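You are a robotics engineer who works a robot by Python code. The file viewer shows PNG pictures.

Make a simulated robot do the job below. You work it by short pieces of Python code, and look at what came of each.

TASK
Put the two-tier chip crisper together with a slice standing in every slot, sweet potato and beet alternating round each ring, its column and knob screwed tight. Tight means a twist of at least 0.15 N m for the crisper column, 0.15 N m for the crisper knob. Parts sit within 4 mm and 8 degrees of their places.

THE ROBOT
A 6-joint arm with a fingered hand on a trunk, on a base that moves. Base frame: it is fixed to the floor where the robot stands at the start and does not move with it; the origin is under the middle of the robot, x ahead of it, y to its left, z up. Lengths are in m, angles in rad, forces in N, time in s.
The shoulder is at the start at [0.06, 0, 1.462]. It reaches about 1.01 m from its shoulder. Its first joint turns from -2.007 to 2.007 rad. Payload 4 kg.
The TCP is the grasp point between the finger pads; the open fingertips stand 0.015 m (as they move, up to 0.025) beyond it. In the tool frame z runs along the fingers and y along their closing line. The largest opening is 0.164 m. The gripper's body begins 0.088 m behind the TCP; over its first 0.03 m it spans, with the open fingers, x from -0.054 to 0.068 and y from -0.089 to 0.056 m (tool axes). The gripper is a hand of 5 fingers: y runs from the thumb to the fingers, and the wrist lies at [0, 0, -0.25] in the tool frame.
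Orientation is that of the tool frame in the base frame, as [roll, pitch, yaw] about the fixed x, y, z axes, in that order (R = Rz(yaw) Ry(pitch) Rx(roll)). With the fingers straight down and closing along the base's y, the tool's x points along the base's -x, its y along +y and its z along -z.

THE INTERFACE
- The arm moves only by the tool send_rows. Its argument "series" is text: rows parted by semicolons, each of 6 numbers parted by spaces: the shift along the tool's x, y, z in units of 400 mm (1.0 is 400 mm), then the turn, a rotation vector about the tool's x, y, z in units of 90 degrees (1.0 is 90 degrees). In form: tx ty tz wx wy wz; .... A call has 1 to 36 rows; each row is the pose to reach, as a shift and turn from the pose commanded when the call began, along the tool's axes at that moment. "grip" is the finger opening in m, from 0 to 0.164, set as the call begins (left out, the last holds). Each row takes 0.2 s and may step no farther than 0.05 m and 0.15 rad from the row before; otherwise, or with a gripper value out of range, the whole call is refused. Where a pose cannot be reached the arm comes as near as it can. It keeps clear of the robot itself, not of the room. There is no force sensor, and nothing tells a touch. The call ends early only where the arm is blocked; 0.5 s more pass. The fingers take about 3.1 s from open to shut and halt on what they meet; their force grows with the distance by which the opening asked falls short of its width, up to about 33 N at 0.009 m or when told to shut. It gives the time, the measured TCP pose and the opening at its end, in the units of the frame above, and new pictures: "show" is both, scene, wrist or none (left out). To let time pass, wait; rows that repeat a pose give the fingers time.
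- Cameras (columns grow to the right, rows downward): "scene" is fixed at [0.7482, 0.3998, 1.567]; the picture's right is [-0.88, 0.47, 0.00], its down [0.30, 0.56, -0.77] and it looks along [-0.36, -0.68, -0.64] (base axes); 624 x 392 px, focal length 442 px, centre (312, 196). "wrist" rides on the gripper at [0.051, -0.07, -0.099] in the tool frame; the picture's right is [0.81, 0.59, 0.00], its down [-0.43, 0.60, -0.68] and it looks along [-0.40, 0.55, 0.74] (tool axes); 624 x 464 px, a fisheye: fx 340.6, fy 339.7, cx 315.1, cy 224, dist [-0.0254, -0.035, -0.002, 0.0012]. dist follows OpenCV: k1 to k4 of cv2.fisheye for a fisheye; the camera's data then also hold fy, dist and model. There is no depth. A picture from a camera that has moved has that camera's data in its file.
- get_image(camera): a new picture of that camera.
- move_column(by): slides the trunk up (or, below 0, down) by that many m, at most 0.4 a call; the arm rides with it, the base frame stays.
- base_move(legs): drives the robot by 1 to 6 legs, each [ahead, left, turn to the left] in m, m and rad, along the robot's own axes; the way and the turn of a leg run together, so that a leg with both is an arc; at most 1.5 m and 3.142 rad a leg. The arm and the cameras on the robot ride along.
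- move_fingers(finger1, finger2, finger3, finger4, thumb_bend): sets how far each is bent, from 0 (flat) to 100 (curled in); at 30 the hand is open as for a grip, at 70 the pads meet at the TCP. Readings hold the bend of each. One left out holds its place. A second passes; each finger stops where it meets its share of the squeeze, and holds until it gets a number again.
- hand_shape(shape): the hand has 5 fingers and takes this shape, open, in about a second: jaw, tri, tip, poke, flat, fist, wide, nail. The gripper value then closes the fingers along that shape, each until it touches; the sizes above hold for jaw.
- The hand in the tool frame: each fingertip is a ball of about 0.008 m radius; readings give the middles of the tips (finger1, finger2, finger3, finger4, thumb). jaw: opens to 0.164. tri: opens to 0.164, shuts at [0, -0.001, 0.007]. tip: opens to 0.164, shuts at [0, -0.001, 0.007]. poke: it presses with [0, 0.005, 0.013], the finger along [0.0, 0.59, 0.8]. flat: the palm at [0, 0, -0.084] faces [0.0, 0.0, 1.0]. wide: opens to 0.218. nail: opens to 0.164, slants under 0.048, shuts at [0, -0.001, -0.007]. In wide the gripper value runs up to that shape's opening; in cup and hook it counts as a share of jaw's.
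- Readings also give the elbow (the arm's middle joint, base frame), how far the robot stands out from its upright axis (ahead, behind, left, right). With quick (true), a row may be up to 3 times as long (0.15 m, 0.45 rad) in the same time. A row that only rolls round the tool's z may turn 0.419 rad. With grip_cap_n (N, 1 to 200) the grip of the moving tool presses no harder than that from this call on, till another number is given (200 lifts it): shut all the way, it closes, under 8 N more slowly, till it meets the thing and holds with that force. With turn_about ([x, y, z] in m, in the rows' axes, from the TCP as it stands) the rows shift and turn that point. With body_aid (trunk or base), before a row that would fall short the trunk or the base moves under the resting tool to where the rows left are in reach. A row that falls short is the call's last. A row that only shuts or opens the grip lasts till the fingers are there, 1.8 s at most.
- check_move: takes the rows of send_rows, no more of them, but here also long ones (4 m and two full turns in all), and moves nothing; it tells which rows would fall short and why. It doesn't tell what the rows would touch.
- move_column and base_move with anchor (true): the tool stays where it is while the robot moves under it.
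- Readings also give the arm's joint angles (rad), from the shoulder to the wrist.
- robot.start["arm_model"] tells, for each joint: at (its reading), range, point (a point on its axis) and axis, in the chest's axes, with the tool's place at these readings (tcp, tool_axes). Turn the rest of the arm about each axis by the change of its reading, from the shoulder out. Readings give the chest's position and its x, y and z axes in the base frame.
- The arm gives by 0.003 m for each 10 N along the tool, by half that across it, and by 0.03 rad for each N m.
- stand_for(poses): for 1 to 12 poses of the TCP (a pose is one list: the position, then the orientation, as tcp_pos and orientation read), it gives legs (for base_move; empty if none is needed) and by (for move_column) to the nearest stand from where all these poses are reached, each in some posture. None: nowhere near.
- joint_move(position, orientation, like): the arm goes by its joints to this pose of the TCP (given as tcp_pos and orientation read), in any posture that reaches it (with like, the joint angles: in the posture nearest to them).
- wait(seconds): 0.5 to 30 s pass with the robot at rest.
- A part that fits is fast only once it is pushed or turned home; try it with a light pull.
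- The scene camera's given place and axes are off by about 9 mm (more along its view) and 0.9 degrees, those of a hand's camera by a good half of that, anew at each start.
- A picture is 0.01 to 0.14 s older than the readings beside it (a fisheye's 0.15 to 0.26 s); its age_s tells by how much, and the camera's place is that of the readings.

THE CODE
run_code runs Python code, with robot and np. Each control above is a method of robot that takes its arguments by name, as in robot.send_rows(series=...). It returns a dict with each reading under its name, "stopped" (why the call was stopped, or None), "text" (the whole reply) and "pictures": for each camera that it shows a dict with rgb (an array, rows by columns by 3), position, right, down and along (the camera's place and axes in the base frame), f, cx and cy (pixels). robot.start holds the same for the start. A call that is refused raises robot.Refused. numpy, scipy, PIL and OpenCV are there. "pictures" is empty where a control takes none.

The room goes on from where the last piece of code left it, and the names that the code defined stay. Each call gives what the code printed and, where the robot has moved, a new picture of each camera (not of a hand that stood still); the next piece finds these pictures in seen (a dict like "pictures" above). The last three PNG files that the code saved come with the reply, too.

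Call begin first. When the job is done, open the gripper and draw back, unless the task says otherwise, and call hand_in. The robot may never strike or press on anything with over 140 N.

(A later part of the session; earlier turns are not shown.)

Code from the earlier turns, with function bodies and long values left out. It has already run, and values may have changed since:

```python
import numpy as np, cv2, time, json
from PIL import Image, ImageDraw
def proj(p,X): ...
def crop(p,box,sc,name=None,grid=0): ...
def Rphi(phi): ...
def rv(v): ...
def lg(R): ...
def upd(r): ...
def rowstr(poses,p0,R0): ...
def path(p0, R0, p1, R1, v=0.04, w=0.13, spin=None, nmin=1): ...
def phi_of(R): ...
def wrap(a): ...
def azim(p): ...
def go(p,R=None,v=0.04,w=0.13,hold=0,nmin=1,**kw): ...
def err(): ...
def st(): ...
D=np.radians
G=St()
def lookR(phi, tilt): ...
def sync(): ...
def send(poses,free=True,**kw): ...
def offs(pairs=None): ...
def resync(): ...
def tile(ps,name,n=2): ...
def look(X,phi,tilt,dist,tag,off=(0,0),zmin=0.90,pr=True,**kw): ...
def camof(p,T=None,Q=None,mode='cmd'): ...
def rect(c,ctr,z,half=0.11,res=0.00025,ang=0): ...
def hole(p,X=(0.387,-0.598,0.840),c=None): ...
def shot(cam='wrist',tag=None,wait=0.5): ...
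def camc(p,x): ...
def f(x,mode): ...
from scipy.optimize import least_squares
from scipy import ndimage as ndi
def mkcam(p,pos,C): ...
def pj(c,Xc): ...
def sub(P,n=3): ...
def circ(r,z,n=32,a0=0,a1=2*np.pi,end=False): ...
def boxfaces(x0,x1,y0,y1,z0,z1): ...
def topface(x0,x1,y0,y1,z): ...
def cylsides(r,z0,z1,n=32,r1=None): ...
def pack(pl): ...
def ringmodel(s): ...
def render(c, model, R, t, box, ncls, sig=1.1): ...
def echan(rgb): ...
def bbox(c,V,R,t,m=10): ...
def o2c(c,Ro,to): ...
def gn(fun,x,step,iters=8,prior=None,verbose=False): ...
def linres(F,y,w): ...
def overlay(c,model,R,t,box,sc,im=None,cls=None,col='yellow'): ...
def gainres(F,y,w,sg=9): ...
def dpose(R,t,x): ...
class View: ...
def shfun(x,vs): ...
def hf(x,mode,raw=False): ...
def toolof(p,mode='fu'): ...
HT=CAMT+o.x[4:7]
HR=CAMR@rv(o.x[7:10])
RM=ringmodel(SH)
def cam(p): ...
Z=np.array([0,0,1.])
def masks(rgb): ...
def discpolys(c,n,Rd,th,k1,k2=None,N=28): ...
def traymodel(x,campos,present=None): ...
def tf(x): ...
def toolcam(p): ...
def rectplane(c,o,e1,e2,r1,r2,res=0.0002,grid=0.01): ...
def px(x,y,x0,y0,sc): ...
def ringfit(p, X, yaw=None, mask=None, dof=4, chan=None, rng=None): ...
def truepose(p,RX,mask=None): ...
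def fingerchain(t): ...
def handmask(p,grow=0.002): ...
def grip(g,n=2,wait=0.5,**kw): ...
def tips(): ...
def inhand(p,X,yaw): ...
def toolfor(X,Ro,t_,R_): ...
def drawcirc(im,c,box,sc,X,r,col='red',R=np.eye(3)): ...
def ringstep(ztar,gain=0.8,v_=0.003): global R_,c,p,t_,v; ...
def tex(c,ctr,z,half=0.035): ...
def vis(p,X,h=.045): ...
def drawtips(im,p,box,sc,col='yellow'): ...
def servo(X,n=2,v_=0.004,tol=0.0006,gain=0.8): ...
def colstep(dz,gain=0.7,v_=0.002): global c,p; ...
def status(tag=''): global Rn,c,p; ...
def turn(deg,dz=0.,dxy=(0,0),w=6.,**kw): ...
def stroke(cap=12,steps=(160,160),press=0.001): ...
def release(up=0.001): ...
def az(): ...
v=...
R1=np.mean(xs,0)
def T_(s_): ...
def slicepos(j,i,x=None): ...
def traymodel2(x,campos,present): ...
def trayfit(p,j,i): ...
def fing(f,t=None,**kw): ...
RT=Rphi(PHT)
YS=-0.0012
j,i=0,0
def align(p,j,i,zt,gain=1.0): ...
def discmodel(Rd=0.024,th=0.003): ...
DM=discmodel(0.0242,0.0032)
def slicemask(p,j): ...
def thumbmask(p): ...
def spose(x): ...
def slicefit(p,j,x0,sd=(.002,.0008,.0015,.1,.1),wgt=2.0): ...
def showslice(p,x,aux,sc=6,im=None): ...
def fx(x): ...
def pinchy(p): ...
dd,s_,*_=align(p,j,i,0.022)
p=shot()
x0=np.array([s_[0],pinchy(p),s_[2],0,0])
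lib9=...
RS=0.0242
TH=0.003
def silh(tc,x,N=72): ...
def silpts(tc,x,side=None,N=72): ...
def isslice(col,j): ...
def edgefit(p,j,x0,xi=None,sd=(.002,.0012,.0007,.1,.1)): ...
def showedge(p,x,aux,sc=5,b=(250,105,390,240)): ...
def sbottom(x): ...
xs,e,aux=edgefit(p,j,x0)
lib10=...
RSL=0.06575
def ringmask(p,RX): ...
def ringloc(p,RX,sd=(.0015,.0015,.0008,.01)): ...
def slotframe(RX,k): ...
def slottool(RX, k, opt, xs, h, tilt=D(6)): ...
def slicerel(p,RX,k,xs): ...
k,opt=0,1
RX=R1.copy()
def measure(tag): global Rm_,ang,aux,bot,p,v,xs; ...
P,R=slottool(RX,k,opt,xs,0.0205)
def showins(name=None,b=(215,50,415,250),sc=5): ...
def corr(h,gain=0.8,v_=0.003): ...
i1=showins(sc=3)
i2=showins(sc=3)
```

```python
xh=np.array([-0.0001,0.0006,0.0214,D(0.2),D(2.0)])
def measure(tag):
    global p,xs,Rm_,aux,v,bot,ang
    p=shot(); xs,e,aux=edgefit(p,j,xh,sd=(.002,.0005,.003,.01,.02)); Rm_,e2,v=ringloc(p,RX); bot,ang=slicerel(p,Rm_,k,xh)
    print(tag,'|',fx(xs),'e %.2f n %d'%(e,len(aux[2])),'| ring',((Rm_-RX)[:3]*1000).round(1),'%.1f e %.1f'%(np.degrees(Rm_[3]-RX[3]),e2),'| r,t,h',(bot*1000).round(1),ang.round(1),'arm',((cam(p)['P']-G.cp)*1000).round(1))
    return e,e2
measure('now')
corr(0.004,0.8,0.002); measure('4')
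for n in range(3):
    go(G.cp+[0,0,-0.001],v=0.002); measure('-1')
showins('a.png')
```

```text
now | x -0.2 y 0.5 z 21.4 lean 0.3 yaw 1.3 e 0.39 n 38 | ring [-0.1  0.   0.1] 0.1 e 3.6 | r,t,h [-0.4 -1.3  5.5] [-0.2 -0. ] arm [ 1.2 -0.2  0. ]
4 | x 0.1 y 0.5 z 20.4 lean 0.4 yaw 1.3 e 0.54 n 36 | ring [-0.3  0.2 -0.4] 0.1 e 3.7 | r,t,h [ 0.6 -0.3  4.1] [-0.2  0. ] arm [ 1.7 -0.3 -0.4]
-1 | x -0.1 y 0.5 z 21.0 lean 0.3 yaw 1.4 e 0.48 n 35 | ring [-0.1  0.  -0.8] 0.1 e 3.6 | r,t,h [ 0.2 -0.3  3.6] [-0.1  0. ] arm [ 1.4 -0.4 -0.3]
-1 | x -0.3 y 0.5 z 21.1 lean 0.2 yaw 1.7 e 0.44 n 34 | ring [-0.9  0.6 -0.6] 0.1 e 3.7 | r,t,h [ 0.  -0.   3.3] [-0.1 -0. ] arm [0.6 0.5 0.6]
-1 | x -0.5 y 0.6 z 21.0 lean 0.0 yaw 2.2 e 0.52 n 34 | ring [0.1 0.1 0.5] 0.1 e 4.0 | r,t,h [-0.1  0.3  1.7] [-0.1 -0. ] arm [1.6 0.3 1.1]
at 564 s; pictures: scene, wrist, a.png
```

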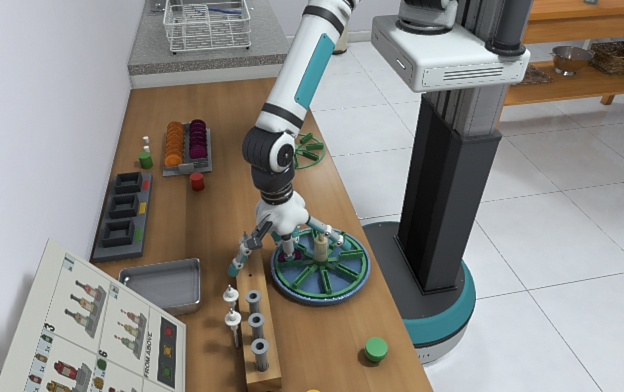

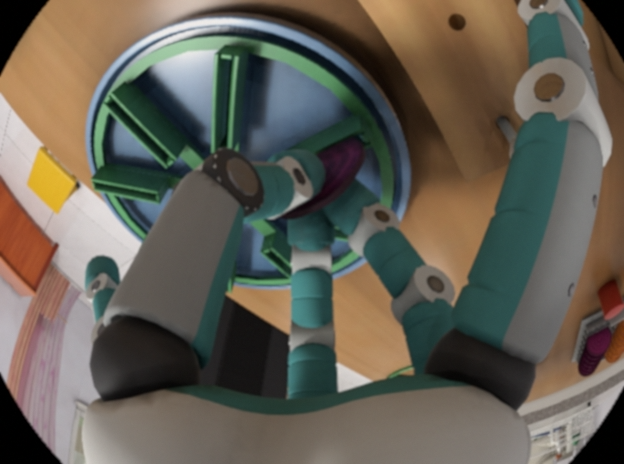

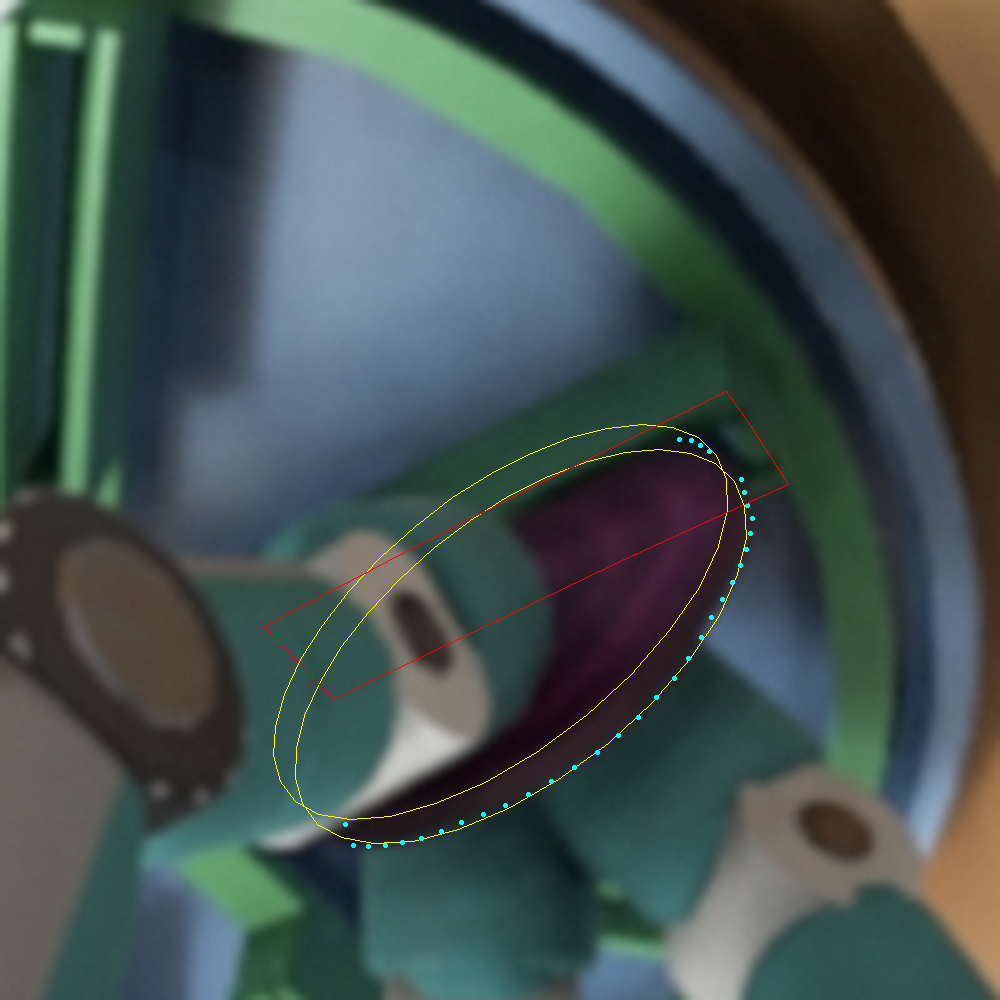

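```python
go(G.cp+[0,0,0.0008],v=0.002); fing(65.5,65); T_('open'); measure('open')
go(G.cp+[0,0,0.022],v=0.004); go(G.cp+[0,0,0.05],v=0.015); p=shot(); Rm_,e2,v=ringloc(p,RX); print((Rm_-RX)*1000)
def showring(p,RX,ks,b=(150,0,480,260),sc=3.5,h=0.003):
    c=cam(p); im=crop(c,b,sc)
    for k in ks:
        o,F,th=slotframe(RX,k); M=pack([(1,DM[0][DM[1][n]:DM[1][n+1]]) for n in(32,33)]); overlay(c,M,*o2c(c,F,o+Z*(h+RS)),b,sc,im)
    return im
showring(p,Rm_,[0]).save('a.png')
```

```text
open 566.0 fingers [0.0, 65.0, 65.0, 1.0, 65.0] gap 0.1 tips [[112.0, -36.2, -11.7], [11.5, 15.8, 7.0], [-11.2, 13.8, 7.5], [-111.8, -36.6, -10.0], [0.2, -17.8, 7.5]]
open | x 2.0 y 0.8 z 18.3 lean 0.3 yaw 0.9 e 0.42 n 46 | ring [-1.   0.  -0.3] 0.1 e 3.7 | r,t,h [0.8 0.6 2. ] [-0.2 -0. ] arm [ 1.4  0.3 -0.3]
[-0.0464  1.2409  0.3616  2.125 ]
at 570 s; pictures: scene, wrist, a.png
```

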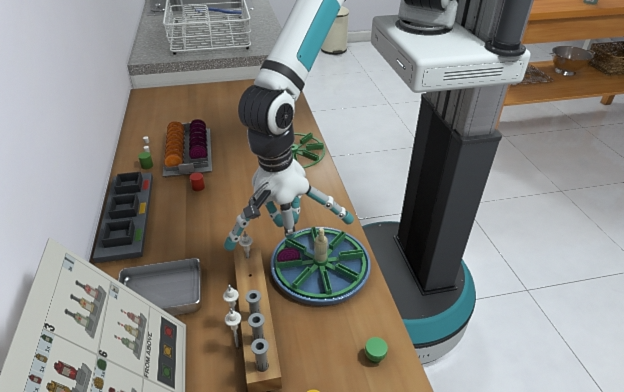

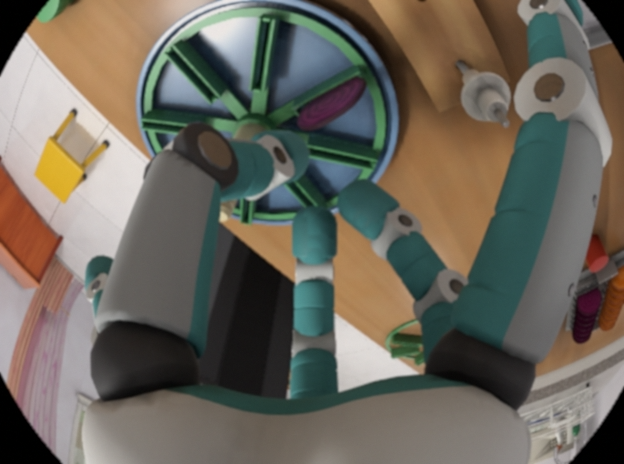

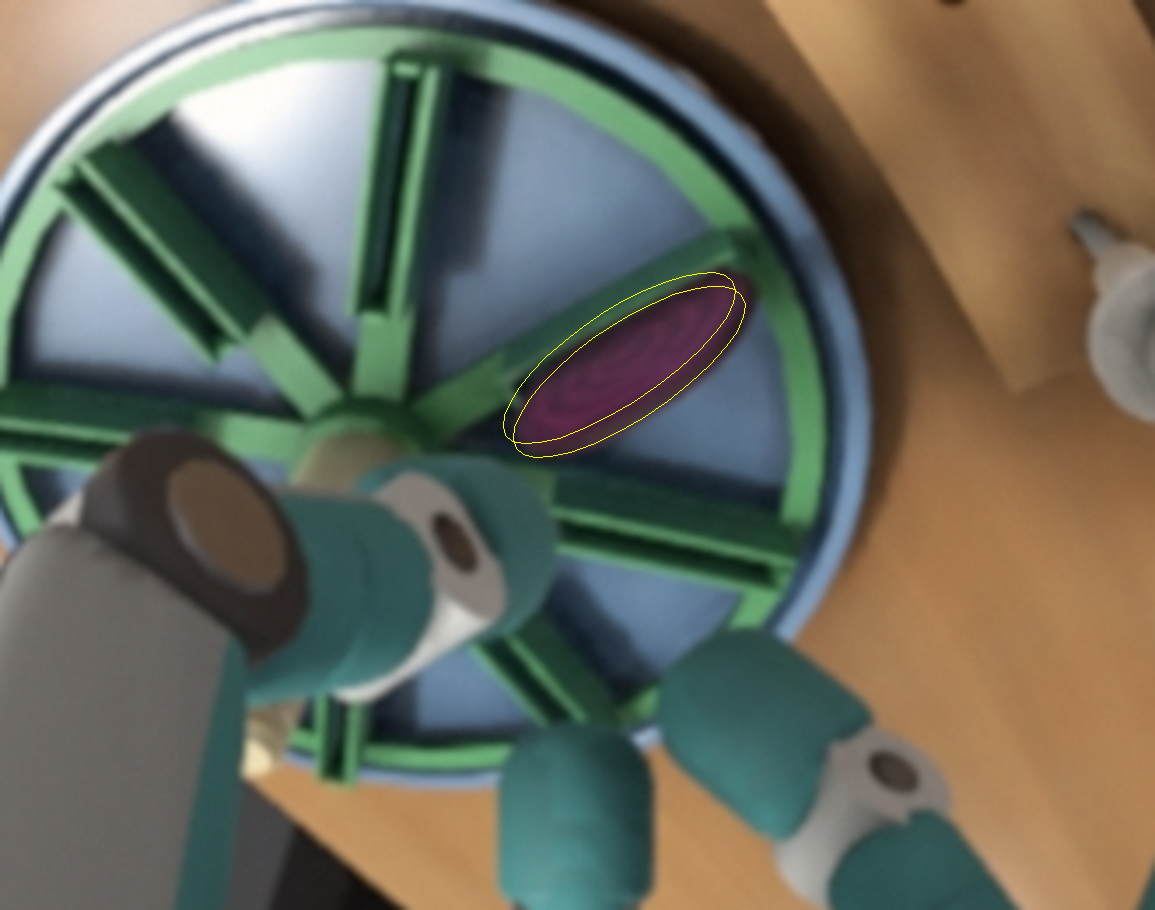

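```python
lib11=r'''
ZTR=1.04
def pick(j_,i_):
    global j,i,p,xh,xs,aux,s_,x0
    j,i=j_,i_
    if G.cp[2]<ZTR-0.005: go([G.cp[0],G.cp[1],ZTR],v=0.025)
    tgt=slicepos(j,i)-RT@[0,YS,0]
    go([tgt[0],tgt[1],G.cp[2]],RT,v=0.04,w=0.13)
    fing(67.5,65,finger1=0,finger4=0)
    go([tgt[0],tgt[1],0.94],v=0.025); go([tgt[0],tgt[1],0.914],v=0.006)
    for n in range(3):
        p=shot(); dd,s_,d_,e=align(p,j,i,0.040,0.9)
        assert e<0.16 and np.linalg.norm(d_)<0.003,'tray not as expected'
        if n and abs(s_[0])<0.0012 and abs(s_[1]-YS)<0.0008: break
        go(G.cp+dd,v=0.003)
    else: p=shot(); dd,s_,d_,e=align(p,j,i,0.040,0.9)
    go(G.cp+cam(p)['R']@np.array([s_[0]*.4,(s_[1]-YS)*.5,s_[2]-0.0212]),v=0.004)
    p=shot(); dd,s_,d_,e=align(p,j,i,0.0215,0.7); G.im=[crop(p,(215,80,415,250),2)]
    assert abs(s_[1]-YS)<0.002 and abs(s_[2]-.0215)<0.003 and abs(s_[0])<0.003,'not down'
    if abs(s_[2]-.0215)>0.001: go(G.cp+dd,v=0.003)
    fing(67.5,67); fing(71); p=shot(); z0=s_[2]; dd,s_,d_,e=align(p,j,i,0.0215)
    go(G.cp+[0,0,0.015],v=0.003); go(G.cp+[0,0,0.04],v=0.012); G.present.discard((j,i))
    go([G.cp[0],G.cp[1],1.0],v=0.025)
    go([0.50,-0.42,ZTR],v=0.035); p=shot()
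    x0=np.array([s_[0],pinchy(p),s_[2],0,0]); xh,e,aux=edgefit(p,j,x0); xs=xh.copy()
    print('in hand',fx(x0),'->',fx(xh),'e %.2f n %d'%(e,len(aux[2])),'tips',(p['tips'][[1,2,4]]*1000).round(1).tolist(),(p['tips'][[0,3],2]*1000).round(0)); G.im.append(showedge(p,xh,aux,2,(215,80,415,250)))
    assert e<0.8 and len(aux[2])>25 and abs(xh[3])<D(8) and abs(xh[4])<D(8),'bad hold'
def place(k_,opt_,RX_):
    global k,opt,RX,p,Rm_
    k,opt,RX=k_,opt_,RX_
    P,R=slottool(RX,k,opt,xh,0.0215); zt=max(ZTR,G.posts[-1][1]+0.075)
    if zt>G.cp[2]+0.003: go([G.cp[0],G.cp[1],zt],v=0.025)
    go([P[0],P[1],zt],R,v=0.035,w=0.12)
    go(P+[0,0,0.022],v=0.022); go(P,v=0.005); e,e2=measure('hover')
    def ok():
        assert np.linalg.norm((Rm_-RX)[:3])<0.003 and abs(Rm_[3]-RX[3])<D(1.5),'ring moved'
        assert abs(xs[2]-xh[2])<0.0022 and abs(xs[0]-xh[0])<0.0025 and len(aux[2])>15,'slice shifted'
    ok()
    for n in range(3):
        if abs(bot[1])<0.0007 and abs(bot[0])<0.0012: break
        corr(0.0195,0.75); measure('fix'); ok()
    corr(0.011,0.4); measure('in'); ok(); G.im.append(showins(None,(215,80,415,250),2))
    corr(0.0034,0.5); measure('down'); ok()
    if bot[2]>0.0044: corr(0.0032,0.3); measure('down2'); ok()
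    fing(65.5,65)
    go(G.cp+[0,0,0.02],v=0.005); go(G.cp+[0,0,0.045],v=0.015); p=shot(); Rm_,e2,v=ringloc(p,RX)
    G.im.append(showring(p,Rm_,[k],(215,20,415,190),2))
'''
open('lib11.py','w').write(lib11); exec(lib11)
t0=time.time(); pick(1,0); tile(G.im,'a.png'); showedge(p,xh,aux,7).save('b.png'); print(time.time()-t0)
```

```text
tray [-1.1  0.5] e 0.112 slice in tool [-1.4 -1.4 43.6]
tray [-0.   0.5] e 0.111 slice in tool [-0.3 -1.2 40.8]
tray [-0.3 -0.2] e 0.130 slice in tool [ 0.2  0.  20.9]
tray [ 0.  -0.3] e 0.137 slice in tool [ 0.6 -0.  20.9]
in hand x 0.6 y 0.7 z 20.9 lean 0.0 yaw 0.0 -> x -0.1 y 0.7 z 20.6 lean 6.1 yaw -1.7 e 0.26 n 49 tips [[6.1, 8.3, 7.9], [-6.9, 8.6, 7.7], [0.3, -7.0, 5.8]] [-12. -10.]
30.61255693435669
at 591 s; pictures: scene, wrist, a.png, b.png
```

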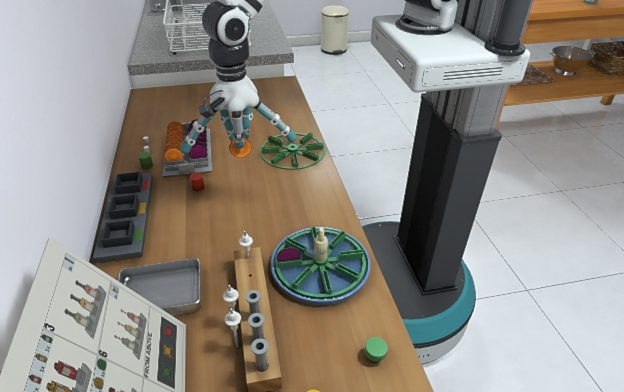

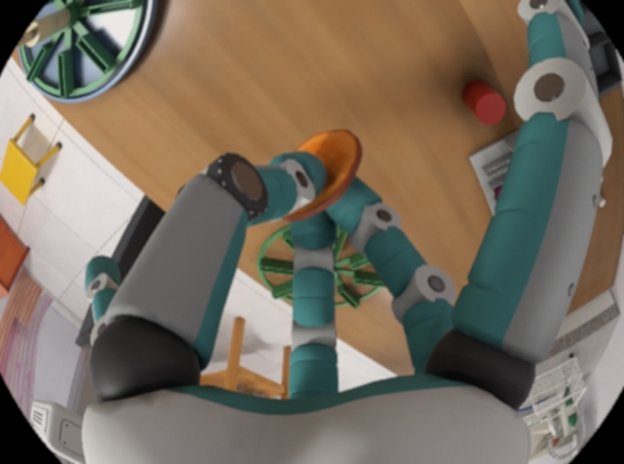

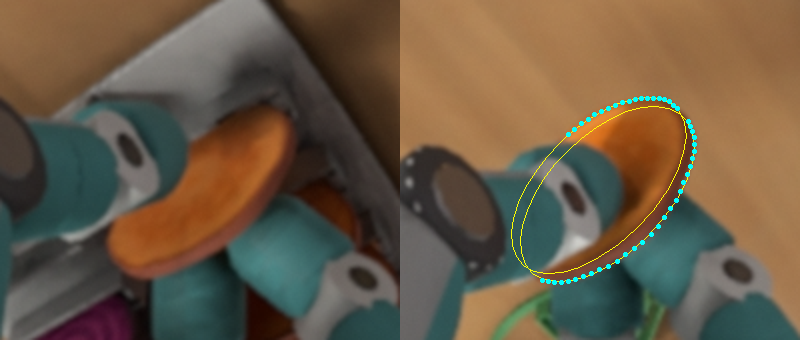

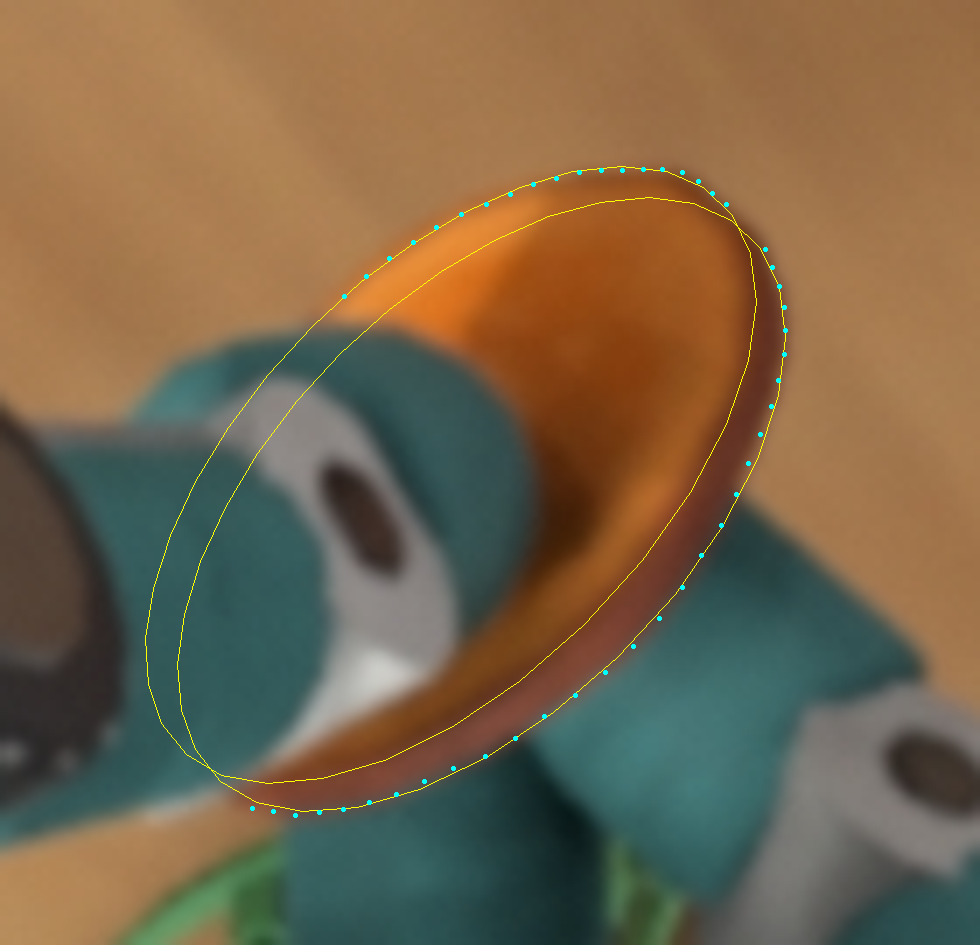

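```python
for n in range(10):
    if n>=5: go(G.cp+[0,0,0.005*(-1)**n],v=0.003)
    p=shot(); x_,e,aux=edgefit(p,j,x0,xh); print(G.r['time_s'],fx(x_),'e %.2f'%e,(sbottom(x_)*1000).round(1),(p['tips'][[1,2,4]]*1000).round(1).tolist())
```

```text
591.2 x -0.1 y 0.7 z 20.6 lean 6.1 yaw -1.7 e 0.25 [-0.2 -3.3 44.6] [[6.1, 8.3, 7.9], [-6.9, 8.6, 7.7], [0.3, -7.0, 5.8]]
591.7 x -0.1 y 0.7 z 20.6 lean 6.1 yaw -1.7 e 0.26 [-0.1 -3.3 44.6] [[6.1, 8.3, 7.9], [-6.9, 8.6, 7.7], [0.3, -7.0, 5.8]]
592.2 x -0.1 y 0.7 z 20.6 lean 6.1 yaw -1.7 e 0.25 [-0.2 -3.3 44.6] [[6.1, 8.3, 7.9], [-6.9, 8.6, 7.7], [0.3, -7.0, 5.8]]
592.7 x -0.1 y 0.7 z 20.6 lean 6.1 yaw -1.8 e 0.26 [-0.2 -3.3 44.6] [[6.1, 8.3, 7.9], [-6.9, 8.6, 7.7], [0.3, -7.0, 5.8]]
593.2 x -0.1 y 0.7 z 20.6 lean 6.1 yaw -1.7 e 0.28 [-0.2 -3.3 44.6] [[6.1, 8.3, 7.9], [-6.9, 8.6, 7.7], [0.3, -7.0, 5.8]]
594.4 x -0.1 y 0.7 z 20.6 lean 6.1 yaw -1.7 e 0.24 [-0.2 -3.3 44.6] [[6.1, 8.3, 7.9], [-6.9, 8.6, 7.7], [0.3, -7.0, 5.8]]
595.6 x -0.1 y 0.7 z 20.6 lean 6.1 yaw -1.6 e 0.22 [-0.2 -3.4 44.6] [[6.1, 8.3, 7.9], [-6.9, 8.6, 7.7], [0.3, -7.0, 5.8]]
596.8 x -0.1 y 0.7 z 20.6 lean 6.1 yaw -1.7 e 0.26 [-0.1 -3.3 44.6] [[6.1, 8.3, 7.9], [-6.9, 8.6, 7.7], [0.3, -7.0, 5.8]]
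598.0 x -0.1 y 0.7 z 20.6 lean 6.1 yaw -1.7 e 0.26 [-0.2 -3.4 44.6] [[6.1, 8.3, 7.9], [-6.9, 8.6, 7.7], [0.3, -7.0, 5.8]]
599.3 x -0.1 y 0.7 z 20.6 lean 6.1 yaw -1.7 e 0.23 [-0.2 -3.3 44.6] [[6.1, 8.3, 7.9], [-6.9, 8.6, 7.7], [0.3, -7.0, 5.8]]
at 599 s; pictures: scene, wrist
```

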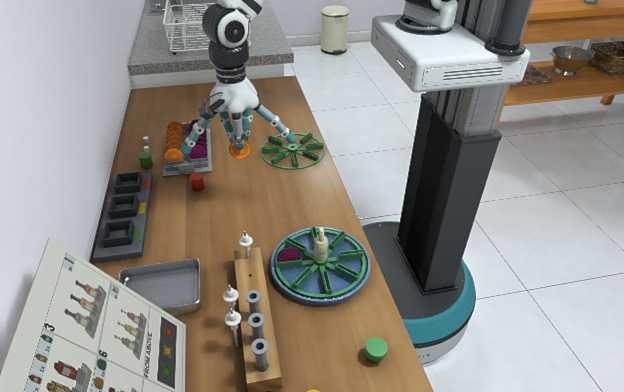

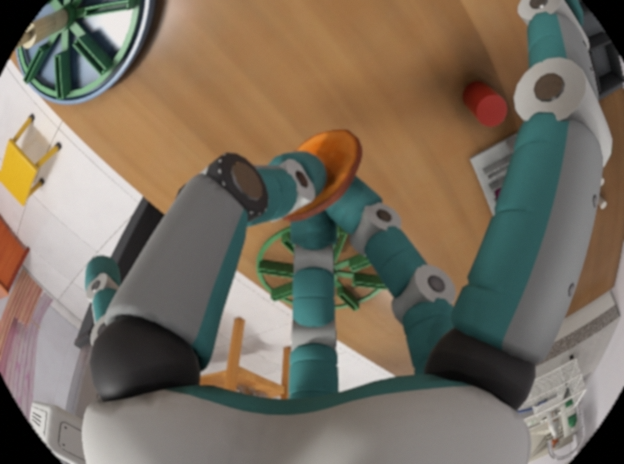

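```python
lib11=lib11.replace("""e,e2=measure('hover')
""","""e,e2=measure('hover')
    xl,el,al_=edgefit(p,j,x0,xh); print('   loose',fx(xl),'e %.2f'%el,len(al_[2])); G.im.append(showedge(p,xl,al_,2,(215,80,415,250)))
    assert abs(xl[3]-xh[3])<D(3),'lean changed'
""")
open('lib11.py','w').write(lib11); exec(lib11)
t0=time.time(); place(1,1,R1); tile(G.im,'a.png',3); print(time.time()-t0); st()
```

```text
hover | x -0.0 y 0.6 z 20.3 lean 6.1 yaw -1.3 e 0.51 n 48 | ring [-1.   0.1 -0.2] 0.1 e 4.2 | r,t,h [ 0.6 -0.7 22.5] [ 0.3 -0.3] arm [-0.1 -0.4  0.8]
   loose x -0.1 y 0.7 z 20.6 lean 6.2 yaw -0.7 e 0.46 48
in | x 0.0 y 0.8 z 20.5 lean 5.5 yaw -1.8 e 0.44 n 48 | ring [-0.8 -0.3 -0.2] 0.1 e 3.9 | r,t,h [ 0.9  0.1 11.5] [ 0.3 -0.3] arm [0.3 0.  1.3]
down | x -0.4 y 0.6 z 20.7 lean 5.9 yaw -1.6 e 0.57 n 33 | ring [-0.7 -0.4 -0.4] 0.0 e 4.0 | r,t,h [1.  0.6 3.4] [ 0.3 -0.3] arm [0.7 0.5 1.2]
25.16720747947693
t 613.7 p [ 0.4905 -0.1291  0.972 ] phi -64.2 e_mm [0.1 1.1 1.9] e_deg [ 0.19  0.02 -0.23] gap 0.0998 q [-0.9   1.07  0.    1.12 -0.09  1.06  1.8 ]
at 614 s; pictures: scene, wrist, a.png
```

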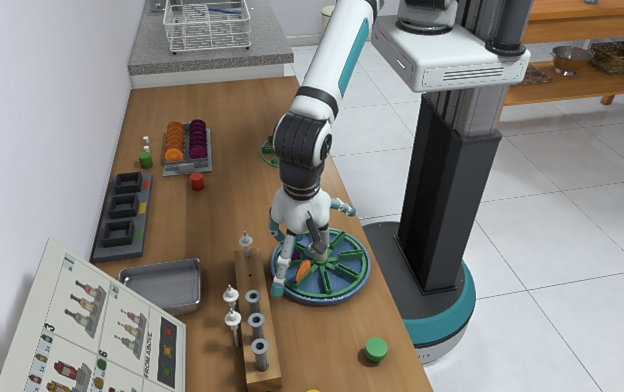

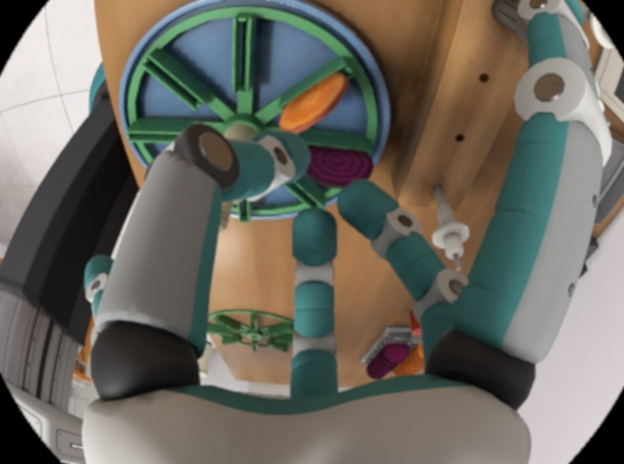

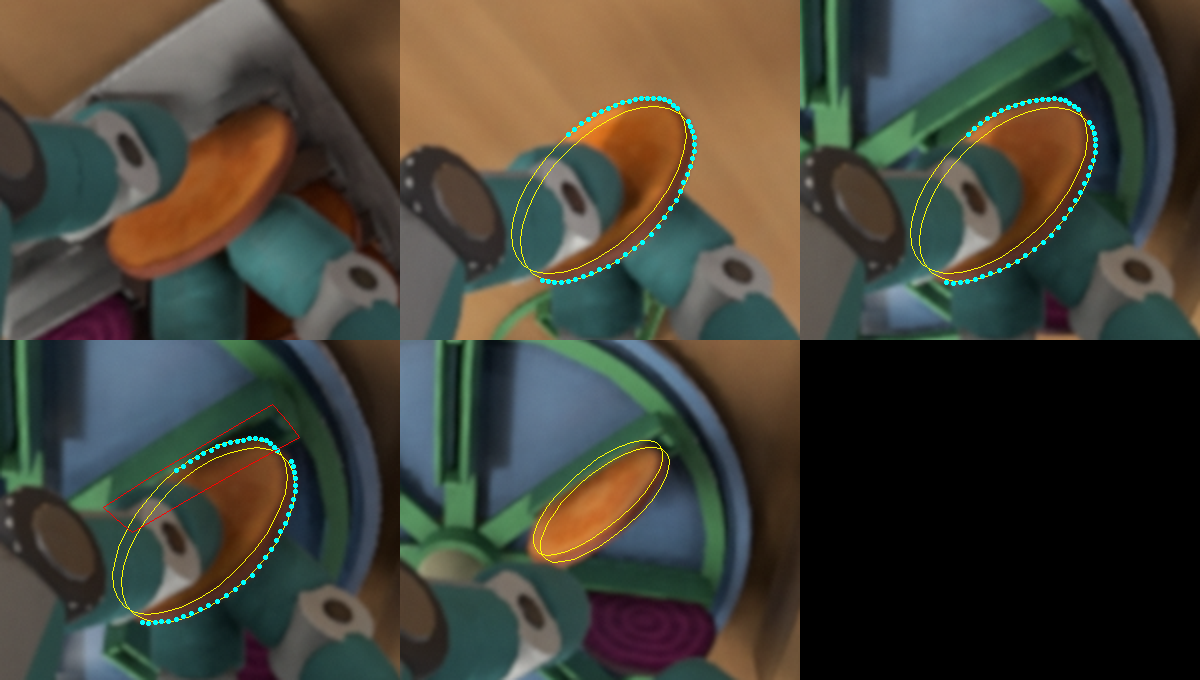

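```python
t0=time.time(); pick(0,1); place(2,1,R1); tile(G.im,'a.png',3); print(time.time()-t0); st()
```

```text
tray [-0.8 -0.8] e 0.130 slice in tool [-1.4 -1.6 44.5]
tray [-0.4 -0.7] e 0.130 slice in tool [ 0.8 -0.6 40.9]
tray [-0.5 -0.1] e 0.131 slice in tool [ 1.1 -0.5 18.8]
tray [-0.9 -0.6] e 0.124 slice in tool [-0.2 -0.7 25. ]
in hand x -0.2 y 0.5 z 25.0 lean 0.0 yaw 0.0 -> x -0.0 y 1.2 z 24.6 lean 7.1 yaw -0.8 e 0.43 n 49 tips [[6.6, 8.4, 8.1], [-5.9, 8.1, 8.1], [0.2, -7.3, 5.5]] [-12. -10.]
hover | x -0.0 y 0.8 z 24.6 lean 7.8 yaw -1.2 e 0.26 n 50 | ring [-0.8 -0.4  0. ] 0.1 e 4.1 | r,t,h [ 0.6 -2.8 22.4] [ 0.1 -0.2] arm [ 1.9 -0.8  0.9]
   loose x -0.1 y 0.9 z 24.6 lean 8.2 yaw -1.2 e 0.27 50
fix | x 0.1 y 1.6 z 24.4 lean 6.1 yaw -0.5 e 0.55 n 45 | ring [-0.3 -0.8 -0.5] 0.1 e 4.1 | r,t,h [-0. -0. 19.] [ 0.1 -0.1] arm [ 1.8 -1.1  0. ]
in | x -0.5 y 1.2 z 25.6 lean 6.6 yaw -0.5 e 0.52 n 38 | ring [-0.5 -0.   0.1] 0.2 e 3.9 | r,t,h [-0.4  0.8 11.2] [ 0.2 -0.1] arm [ 0.7 -0.4  0.7]
down | x 0.7 y 1.3 z 24.2 lean 7.0 yaw -0.9 e 0.39 n 32 | ring [-0.6  0.5  0.5] 0.1 e 4.1 | r,t,h [0.2 0.  4.1] [ 0.2 -0.1] arm [1.3 0.3 1.9]
61.799270153045654
t 652.8 p [ 0.4483 -0.0963  0.9756] phi -18.0 e_mm [-0.1  0.3  0.7] e_deg [ 0.23 -0.01  0.02] gap 0.0999 q [-1.01  0.96  0.    1.33 -0.2   0.88  1.19]
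at 653 s; pictures: scene, wrist, a.png
```

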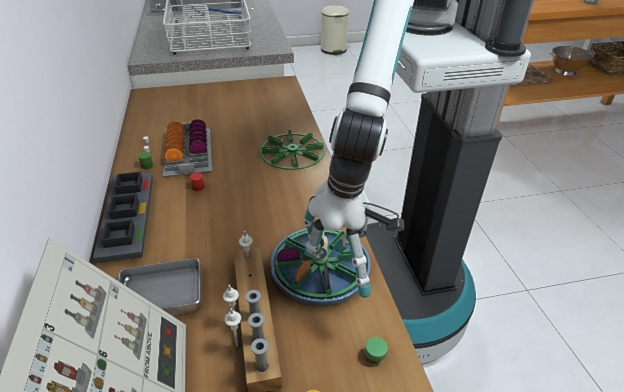

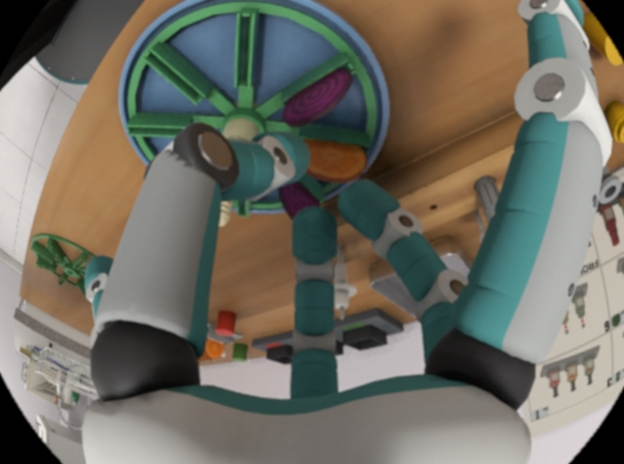

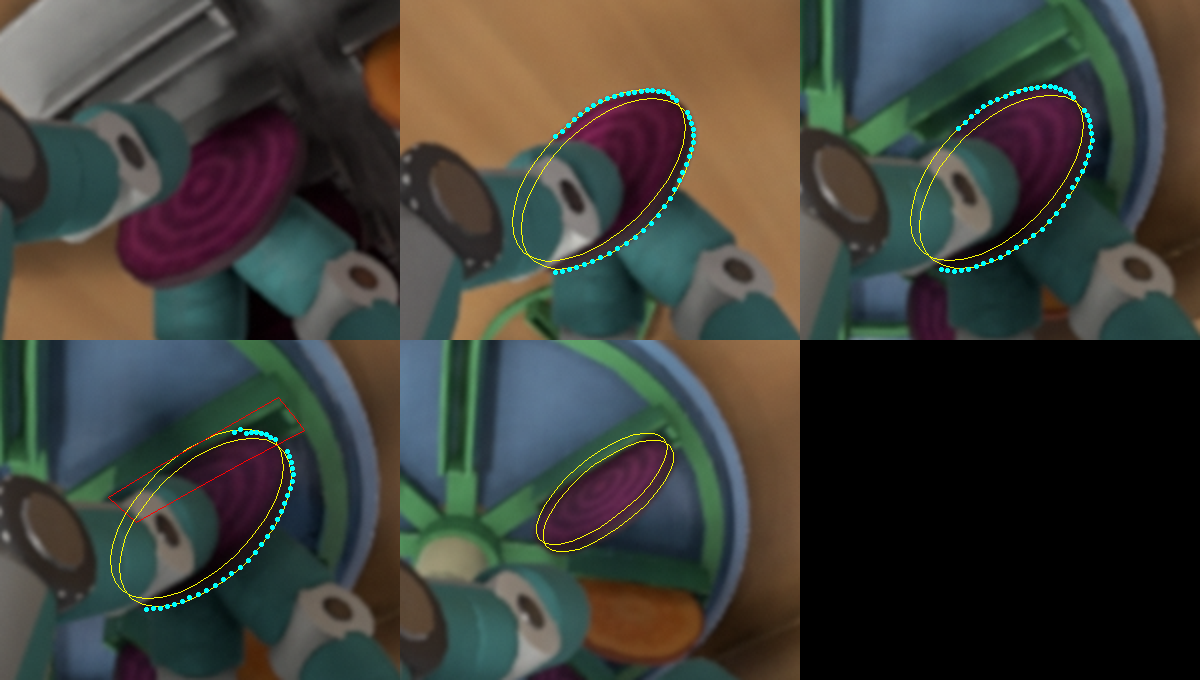

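```python
lib11=lib11.replace("if abs(s_[2]-.0215)>0.001: go(G.cp+dd,v=0.003)","if s_[2]>0.0230: go(G.cp+[0,0,-(s_[2]-.0215)*.6],v=0.002)").replace("abs(s_[2]-.0215)<0.003","abs(s_[2]-.0215)<0.004").replace("abs(xh[3])<D(8)","abs(xh[3])<D(11)").replace("s_[2]-0.0212]),v=0.004)","s_[2]-0.0217]),v=0.003)").replace("slottool(RX,k,opt,xh,0.0215)","slottool(RX,k,opt,xh,0.0215,D(8))")
open('lib11.py','w').write(lib11); exec(lib11)
t0=time.time(); pick(1,1); place(3,1,R1); tile(G.im,'a.png',3); print(time.time()-t0); st()
pick(0,2); place(4,1,R1); tile(G.im,'b.png',3); print(time.time()-t0); st()
```

```text
tray [ 0.3 -0. ] e 0.140 slice in tool [ 0.2 -2.3 43.2]
tray [ 0.2 -0.4] e 0.139 slice in tool [-1.8  0.5 42.1]
tray [-0.1  0.2] e 0.140 slice in tool [-0.7 -0.8 39.3]
tray [-0.5 -0.3] e 0.151 slice in tool [-1.4 -0.3 22.9]
tray [-0.8 -0.8] e 0.126 slice in tool [-1.2 -0.6 22. ]
in hand x -1.2 y -0.2 z 22.0 lean 0.0 yaw 0.0 -> x -0.9 y 0.4 z 21.7 lean 3.7 yaw -3.0 e 0.31 n 48 tips [[6.3, 8.4, 7.2], [-5.8, 7.6, 8.3], [-0.2, -8.4, 7.0]] [-12. -10.]
hover | x -1.2 y -0.1 z 21.9 lean 4.6 yaw -3.6 e 0.40 n 47 | ring [-0.6  0.  -0.4] 0.1 e 3.4 | r,t,h [-0.1 -0.2 23. ] [ 0.1 -0.2] arm [-0.3 -0.   1.1]
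   loose x -1.4 y -0.2 z 21.7 lean 6.1 yaw -2.4 e 0.34 48
in | x -1.2 y 0.5 z 21.7 lean 3.2 yaw -2.9 e 0.51 n 43 | ring [ 0.2 -0.1 -0.5] 0.0 e 3.4 | r,t,h [-0.8 -0.4 10.5] [ 0.1 -0.2] arm [ 1.1 -0.6  0.5]
down | x -1.3 y 0.2 z 21.2 lean 3.7 yaw -3.3 e 0.48 n 35 | ring [-0.4  0.2 -0.7] -0.0 e 3.6 | r,t,h [-0.3 -0.6  3. ] [ 0.1 -0.1] arm [ 0.9 -0.1 -0.1]
66.41862297058105
t 693.5 p [ 0.3983 -0.0996  0.9722] phi 24.5 e_mm [0.2 1.3 0.6] e_deg [ 0.11  0.14 -0.16] gap 0.0999 q [-1.06  0.85  0.    1.56 -0.23  0.73  0.54]
tray [-1.1  1. ] e 0.134 slice in tool [-1.5 -0.7 45.5]
tray [-1.1 -0.4] e 0.133 slice in tool [ 0.2 -1.6 39.1]
tray [-0.7  0.2] e 0.137 slice in tool [ 0.4 -1.  20.9]
tray [-0.6  0.2] e 0.135 slice in tool [ 0.5 -1.1 20.9]
in hand x 0.5 y 0.2 z 20.9 lean 0.0 yaw 0.0 -> x 0.5 y 0.3 z 20.7 lean 1.1 yaw 0.1 e 0.44 n 48 tips [[5.7, 8.1, 6.7], [-6.4, 8.8, 7.4], [0.7, -8.1, 5.8]] [-12. -10.]
hover | x 0.5 y 0.3 z 21.0 lean 0.5 yaw 0.1 e 0.37 n 44 | ring [-0.2  0.7 -1. ] 0.1 e 2.7 | r,t,h [-1.1  0.  23.1] [-0.1 -0.1] arm [0.8 0.2 0.5]
   loose x 0.6 y 0.2 z 20.8 lean -0.1 yaw -0.1 e 0.29 44
in | x 0.8 y 0.1 z 20.0 lean 1.4 yaw -0.0 e 0.25 n 44 | ring [-0.4  0.3 -0.6] 0.0 e 2.8 | r,t,h [-2.  -0.7 10.9] [-0.1 -0.1] arm [2.1 0.2 0.9]
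down | x 0.4 y 0.3 z 20.0 lean 1.0 yaw 0.1 e 0.35 n 28 | ring [-0.2 -0.2 -0.6] -0.1 e 2.7 | r,t,h [-0.2  0.3  3.3] [-0.1 -0.1] arm [ 1.4 -0.6  0.7]
133.31656169891357
t 736.1 p [ 0.365  -0.1433  0.973 ] phi 72.6 e_mm [ 0.2 -0.9  2.7] e_deg [ 0.21 -0.09  0.03] gap 0.0998 q [-1.03  0.71  0.    1.83 -0.23  0.52 -0.31]
at 736 s; pictures: scene, wrist, a.png, b.png
```

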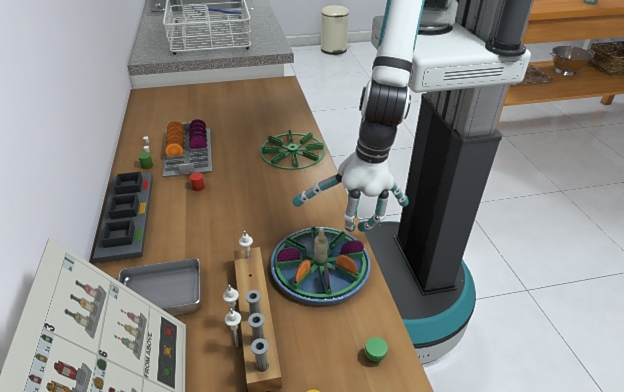

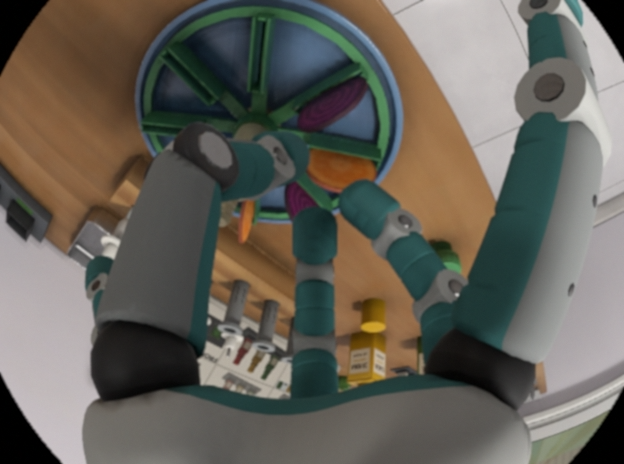

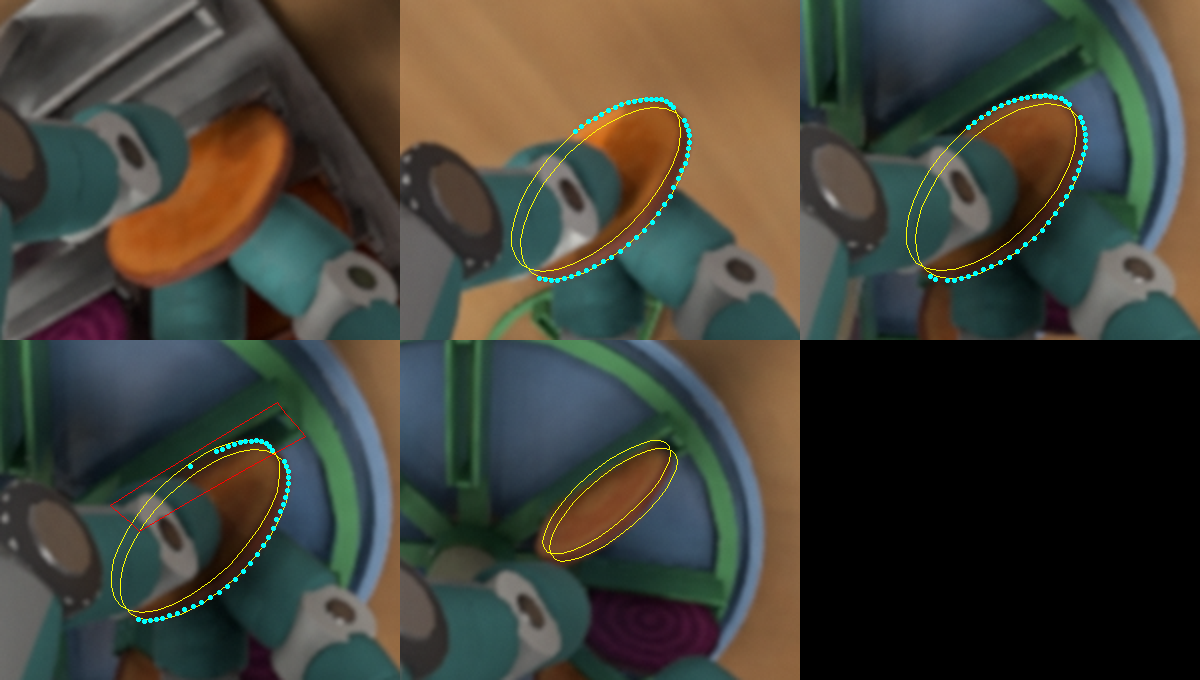

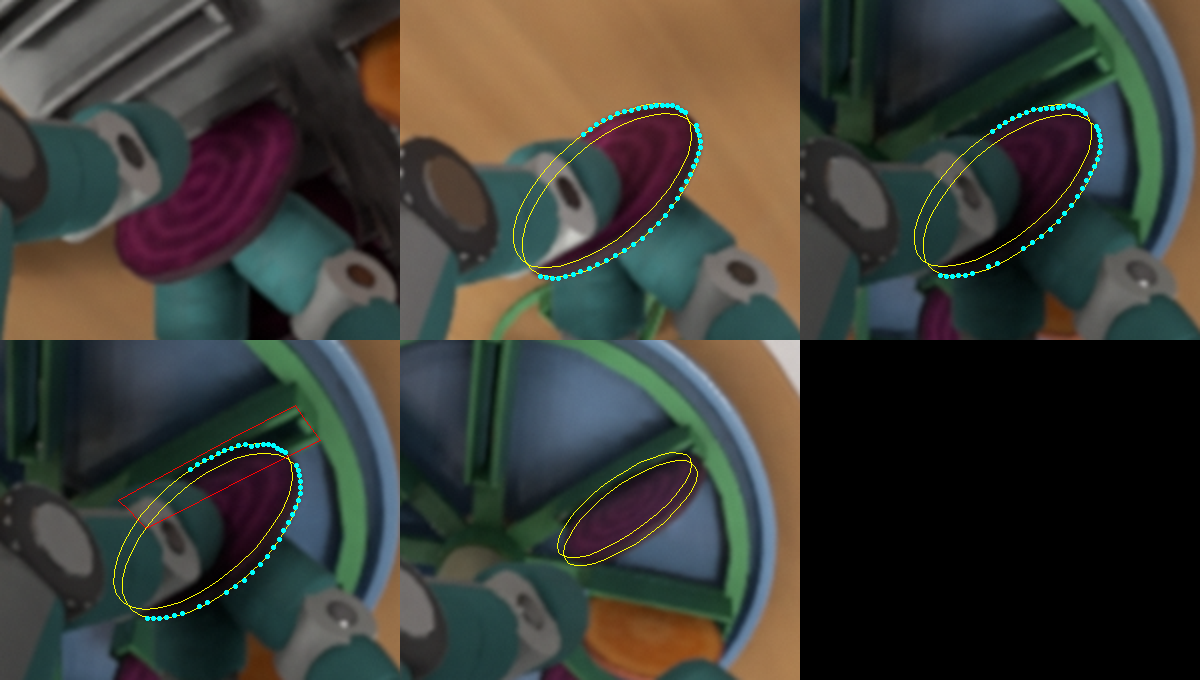

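```python
lib11=lib11.replace("e<0.16","e<0.2"); open('lib11.py','w').write(lib11); exec(lib11)
t0=time.time(); pick(1,2); place(5,1,R1); tile(G.im,'a.png',3); print(time.time()-t0); st()
pick(0,3); place(6,1,R1); tile(G.im,'b.png',3); print(time.time()-t0); st()
```

```text
tray [-0.6 -0.3] e 0.129 slice in tool [-1.2 -0.8 43.6]
tray [-0.8 -0.8] e 0.131 slice in tool [-1.  -1.  40.8]
tray [-0.2 -0.5] e 0.141 slice in tool [-0.5 -0.7 21.5]
tray [ 0.1 -0.2] e 0.130 slice in tool [-0.3 -1.  21.4]
in hand x -0.3 y 0.6 z 21.4 lean 0.0 yaw 0.0 -> x -0.3 y 0.9 z 21.1 lean 4.8 yaw -1.7 e 0.27 n 49 tips [[5.5, 8.0, 8.5], [-7.2, 8.7, 8.5], [-0.3, -7.1, 6.7]] [-12. -10.]
hover | x -0.1 y 1.1 z 20.8 lean 4.4 yaw -0.9 e 0.33 n 45 | ring [-0.5  0.7 -0. ] 0.0 e 3.1 | r,t,h [-1.2  1.2 22.6] [0.2 0.1] arm [1.  0.3 1. ]
   loose x -0.2 y 1.2 z 21.2 lean 4.1 yaw -0.2 e 0.31 47
fix | x 0.3 y 0.7 z 20.5 lean 5.2 yaw -1.6 e 0.38 n 47 | ring [-0.1  0.5 -0.4] 0.0 e 3.1 | r,t,h [-0.5 -0.4 20.3] [ 0.1 -0. ] arm [1.3 0.8 1.4]
in | x 0.0 y 0.9 z 21.5 lean 4.5 yaw -1.7 e 0.53 n 36 | ring [-0.1  0.4 -1.2] 0.0 e 3.0 | r,t,h [ 0.1 -0.  10.2] [0.1 0. ] arm [ 1.   0.3 -0.1]
down | x -0.0 y 0.7 z 20.9 lean 4.7 yaw -2.0 e 0.58 n 34 | ring [-0.6 -0.3 -1. ] 0.1 e 2.7 | r,t,h [-0.7  0.   3.6] [ 0.1 -0.1] arm [ 1.2 -0.1  0.3]
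71.45357584953308
t 781.5 p [ 0.3712 -0.1955  0.9729] phi 116.2 e_mm [1.6 0.1 1.9] e_deg [ 0.01 -0.23  0.04] gap 0.1 q [-0.87  0.64  0.    1.99  0.18  0.37 -1.6 ]
tray [-1.   0.1] e 0.140 slice in tool [-3.3  1.1 43.8]
tray [-1.4 -0.5] e 0.142 slice in tool [ 0.5 -2.6 40.5]
tray [-1.5 -0.2] e 0.141 slice in tool [-0.6 -1.2 40. ]
tray [-1.1  0.8] e 0.152 slice in tool [ 0.6 -1.6 21.5]
tray [-1.1  0.7] e 0.131 slice in tool [ 0.6 -1.6 21.5]
in hand x 0.6 y 0.1 z 21.5 lean 0.0 yaw 0.0 -> x 0.1 y 0.4 z 21.1 lean 5.9 yaw 0.0 e 0.45 n 50 tips [[6.0, 8.0, 7.5], [-7.2, 7.3, 6.9], [0.3, -7.5, 6.8]] [-12. -10.]
hover | x -0.2 y 0.6 z 22.3 lean 5.0 yaw 0.6 e 0.76 n 43 | ring [-0.7 -0.8  0.3] 0.2 e 3.5 | r,t,h [-1.4  1.9 22.6] [ 0.2 -0.1] arm [ 1.5 -0.   1.4]
   loose x 0.1 y -0.0 z 21.4 lean 2.2 yaw 0.5 e 0.37 46
Traceback (most recent call last):
  File "code73", line 4, in <module>
    pick(0,3); place(6,1,R1); tile(G.im,'b.png',3); print(time.time()-t0); st()
               ~~~~~^^^^^^^^
AssertionError: lean changed
at 823 s; pictures: scene, wrist, a.png
```

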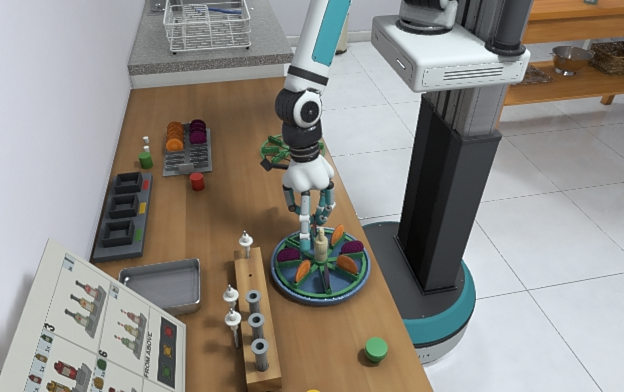

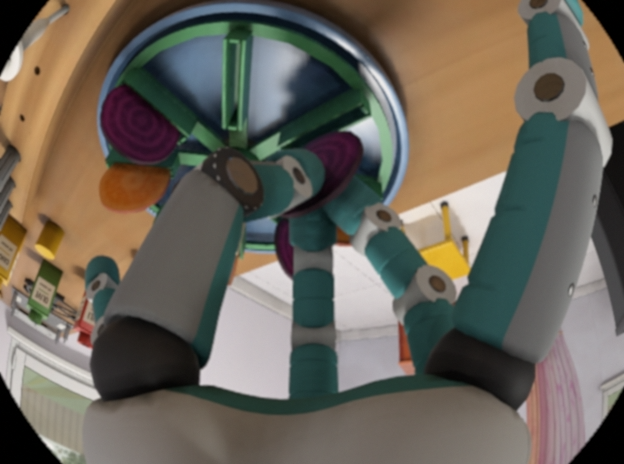

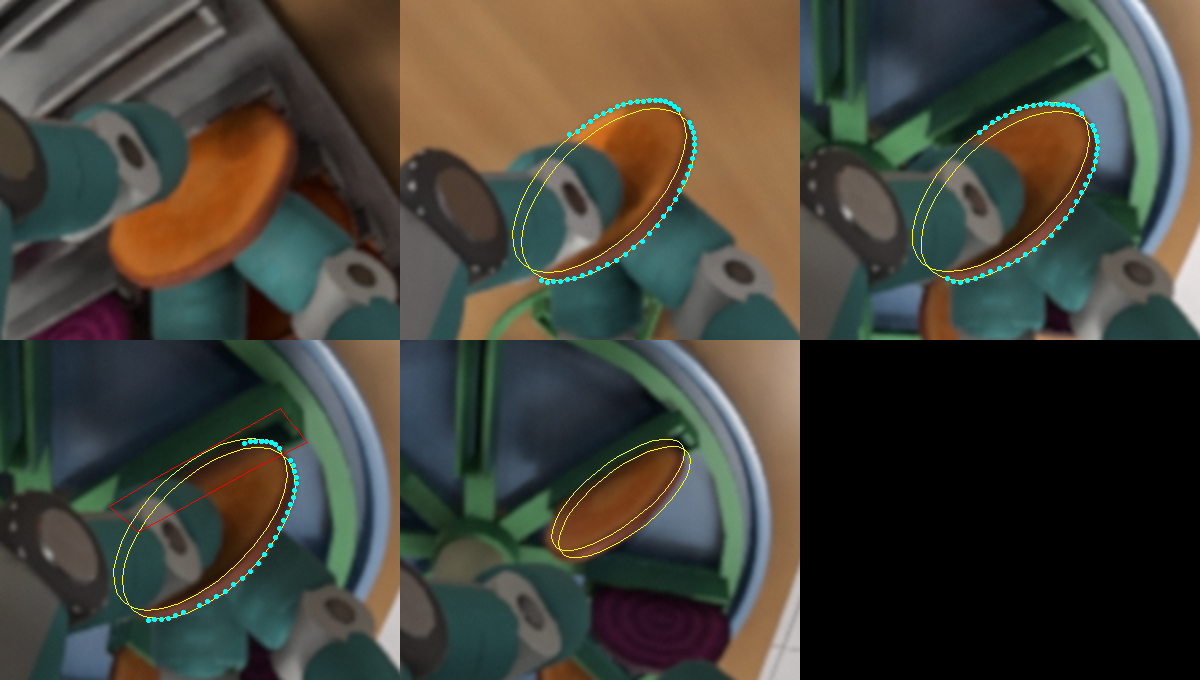

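```python
p=shot(); xl,el,al_=edgefit(p,j,x0,xh); print(fx(xl),el,len(al_[2])); T_('now')
tile([G.im[1].resize((600,510)),showedge(p,xl,al_,3,(215,80,415,250))],'a.png')
```

```text
x 0.2 y 0.2 z 21.3 lean 2.6 yaw 0.8 0.2968574264869431 46
now 823.1 fingers [0.0, 69.0, 69.0, 1.0, 70.0] gap 0.102 tips [[112.0, -36.2, -11.7], [5.6, 7.8, 7.4], [-6.6, 8.0, 7.1], [-111.8, -36.6, -10.0], [0.1, -7.2, 7.0]]
at 823 s; pictures: scene, wrist, a.png
```

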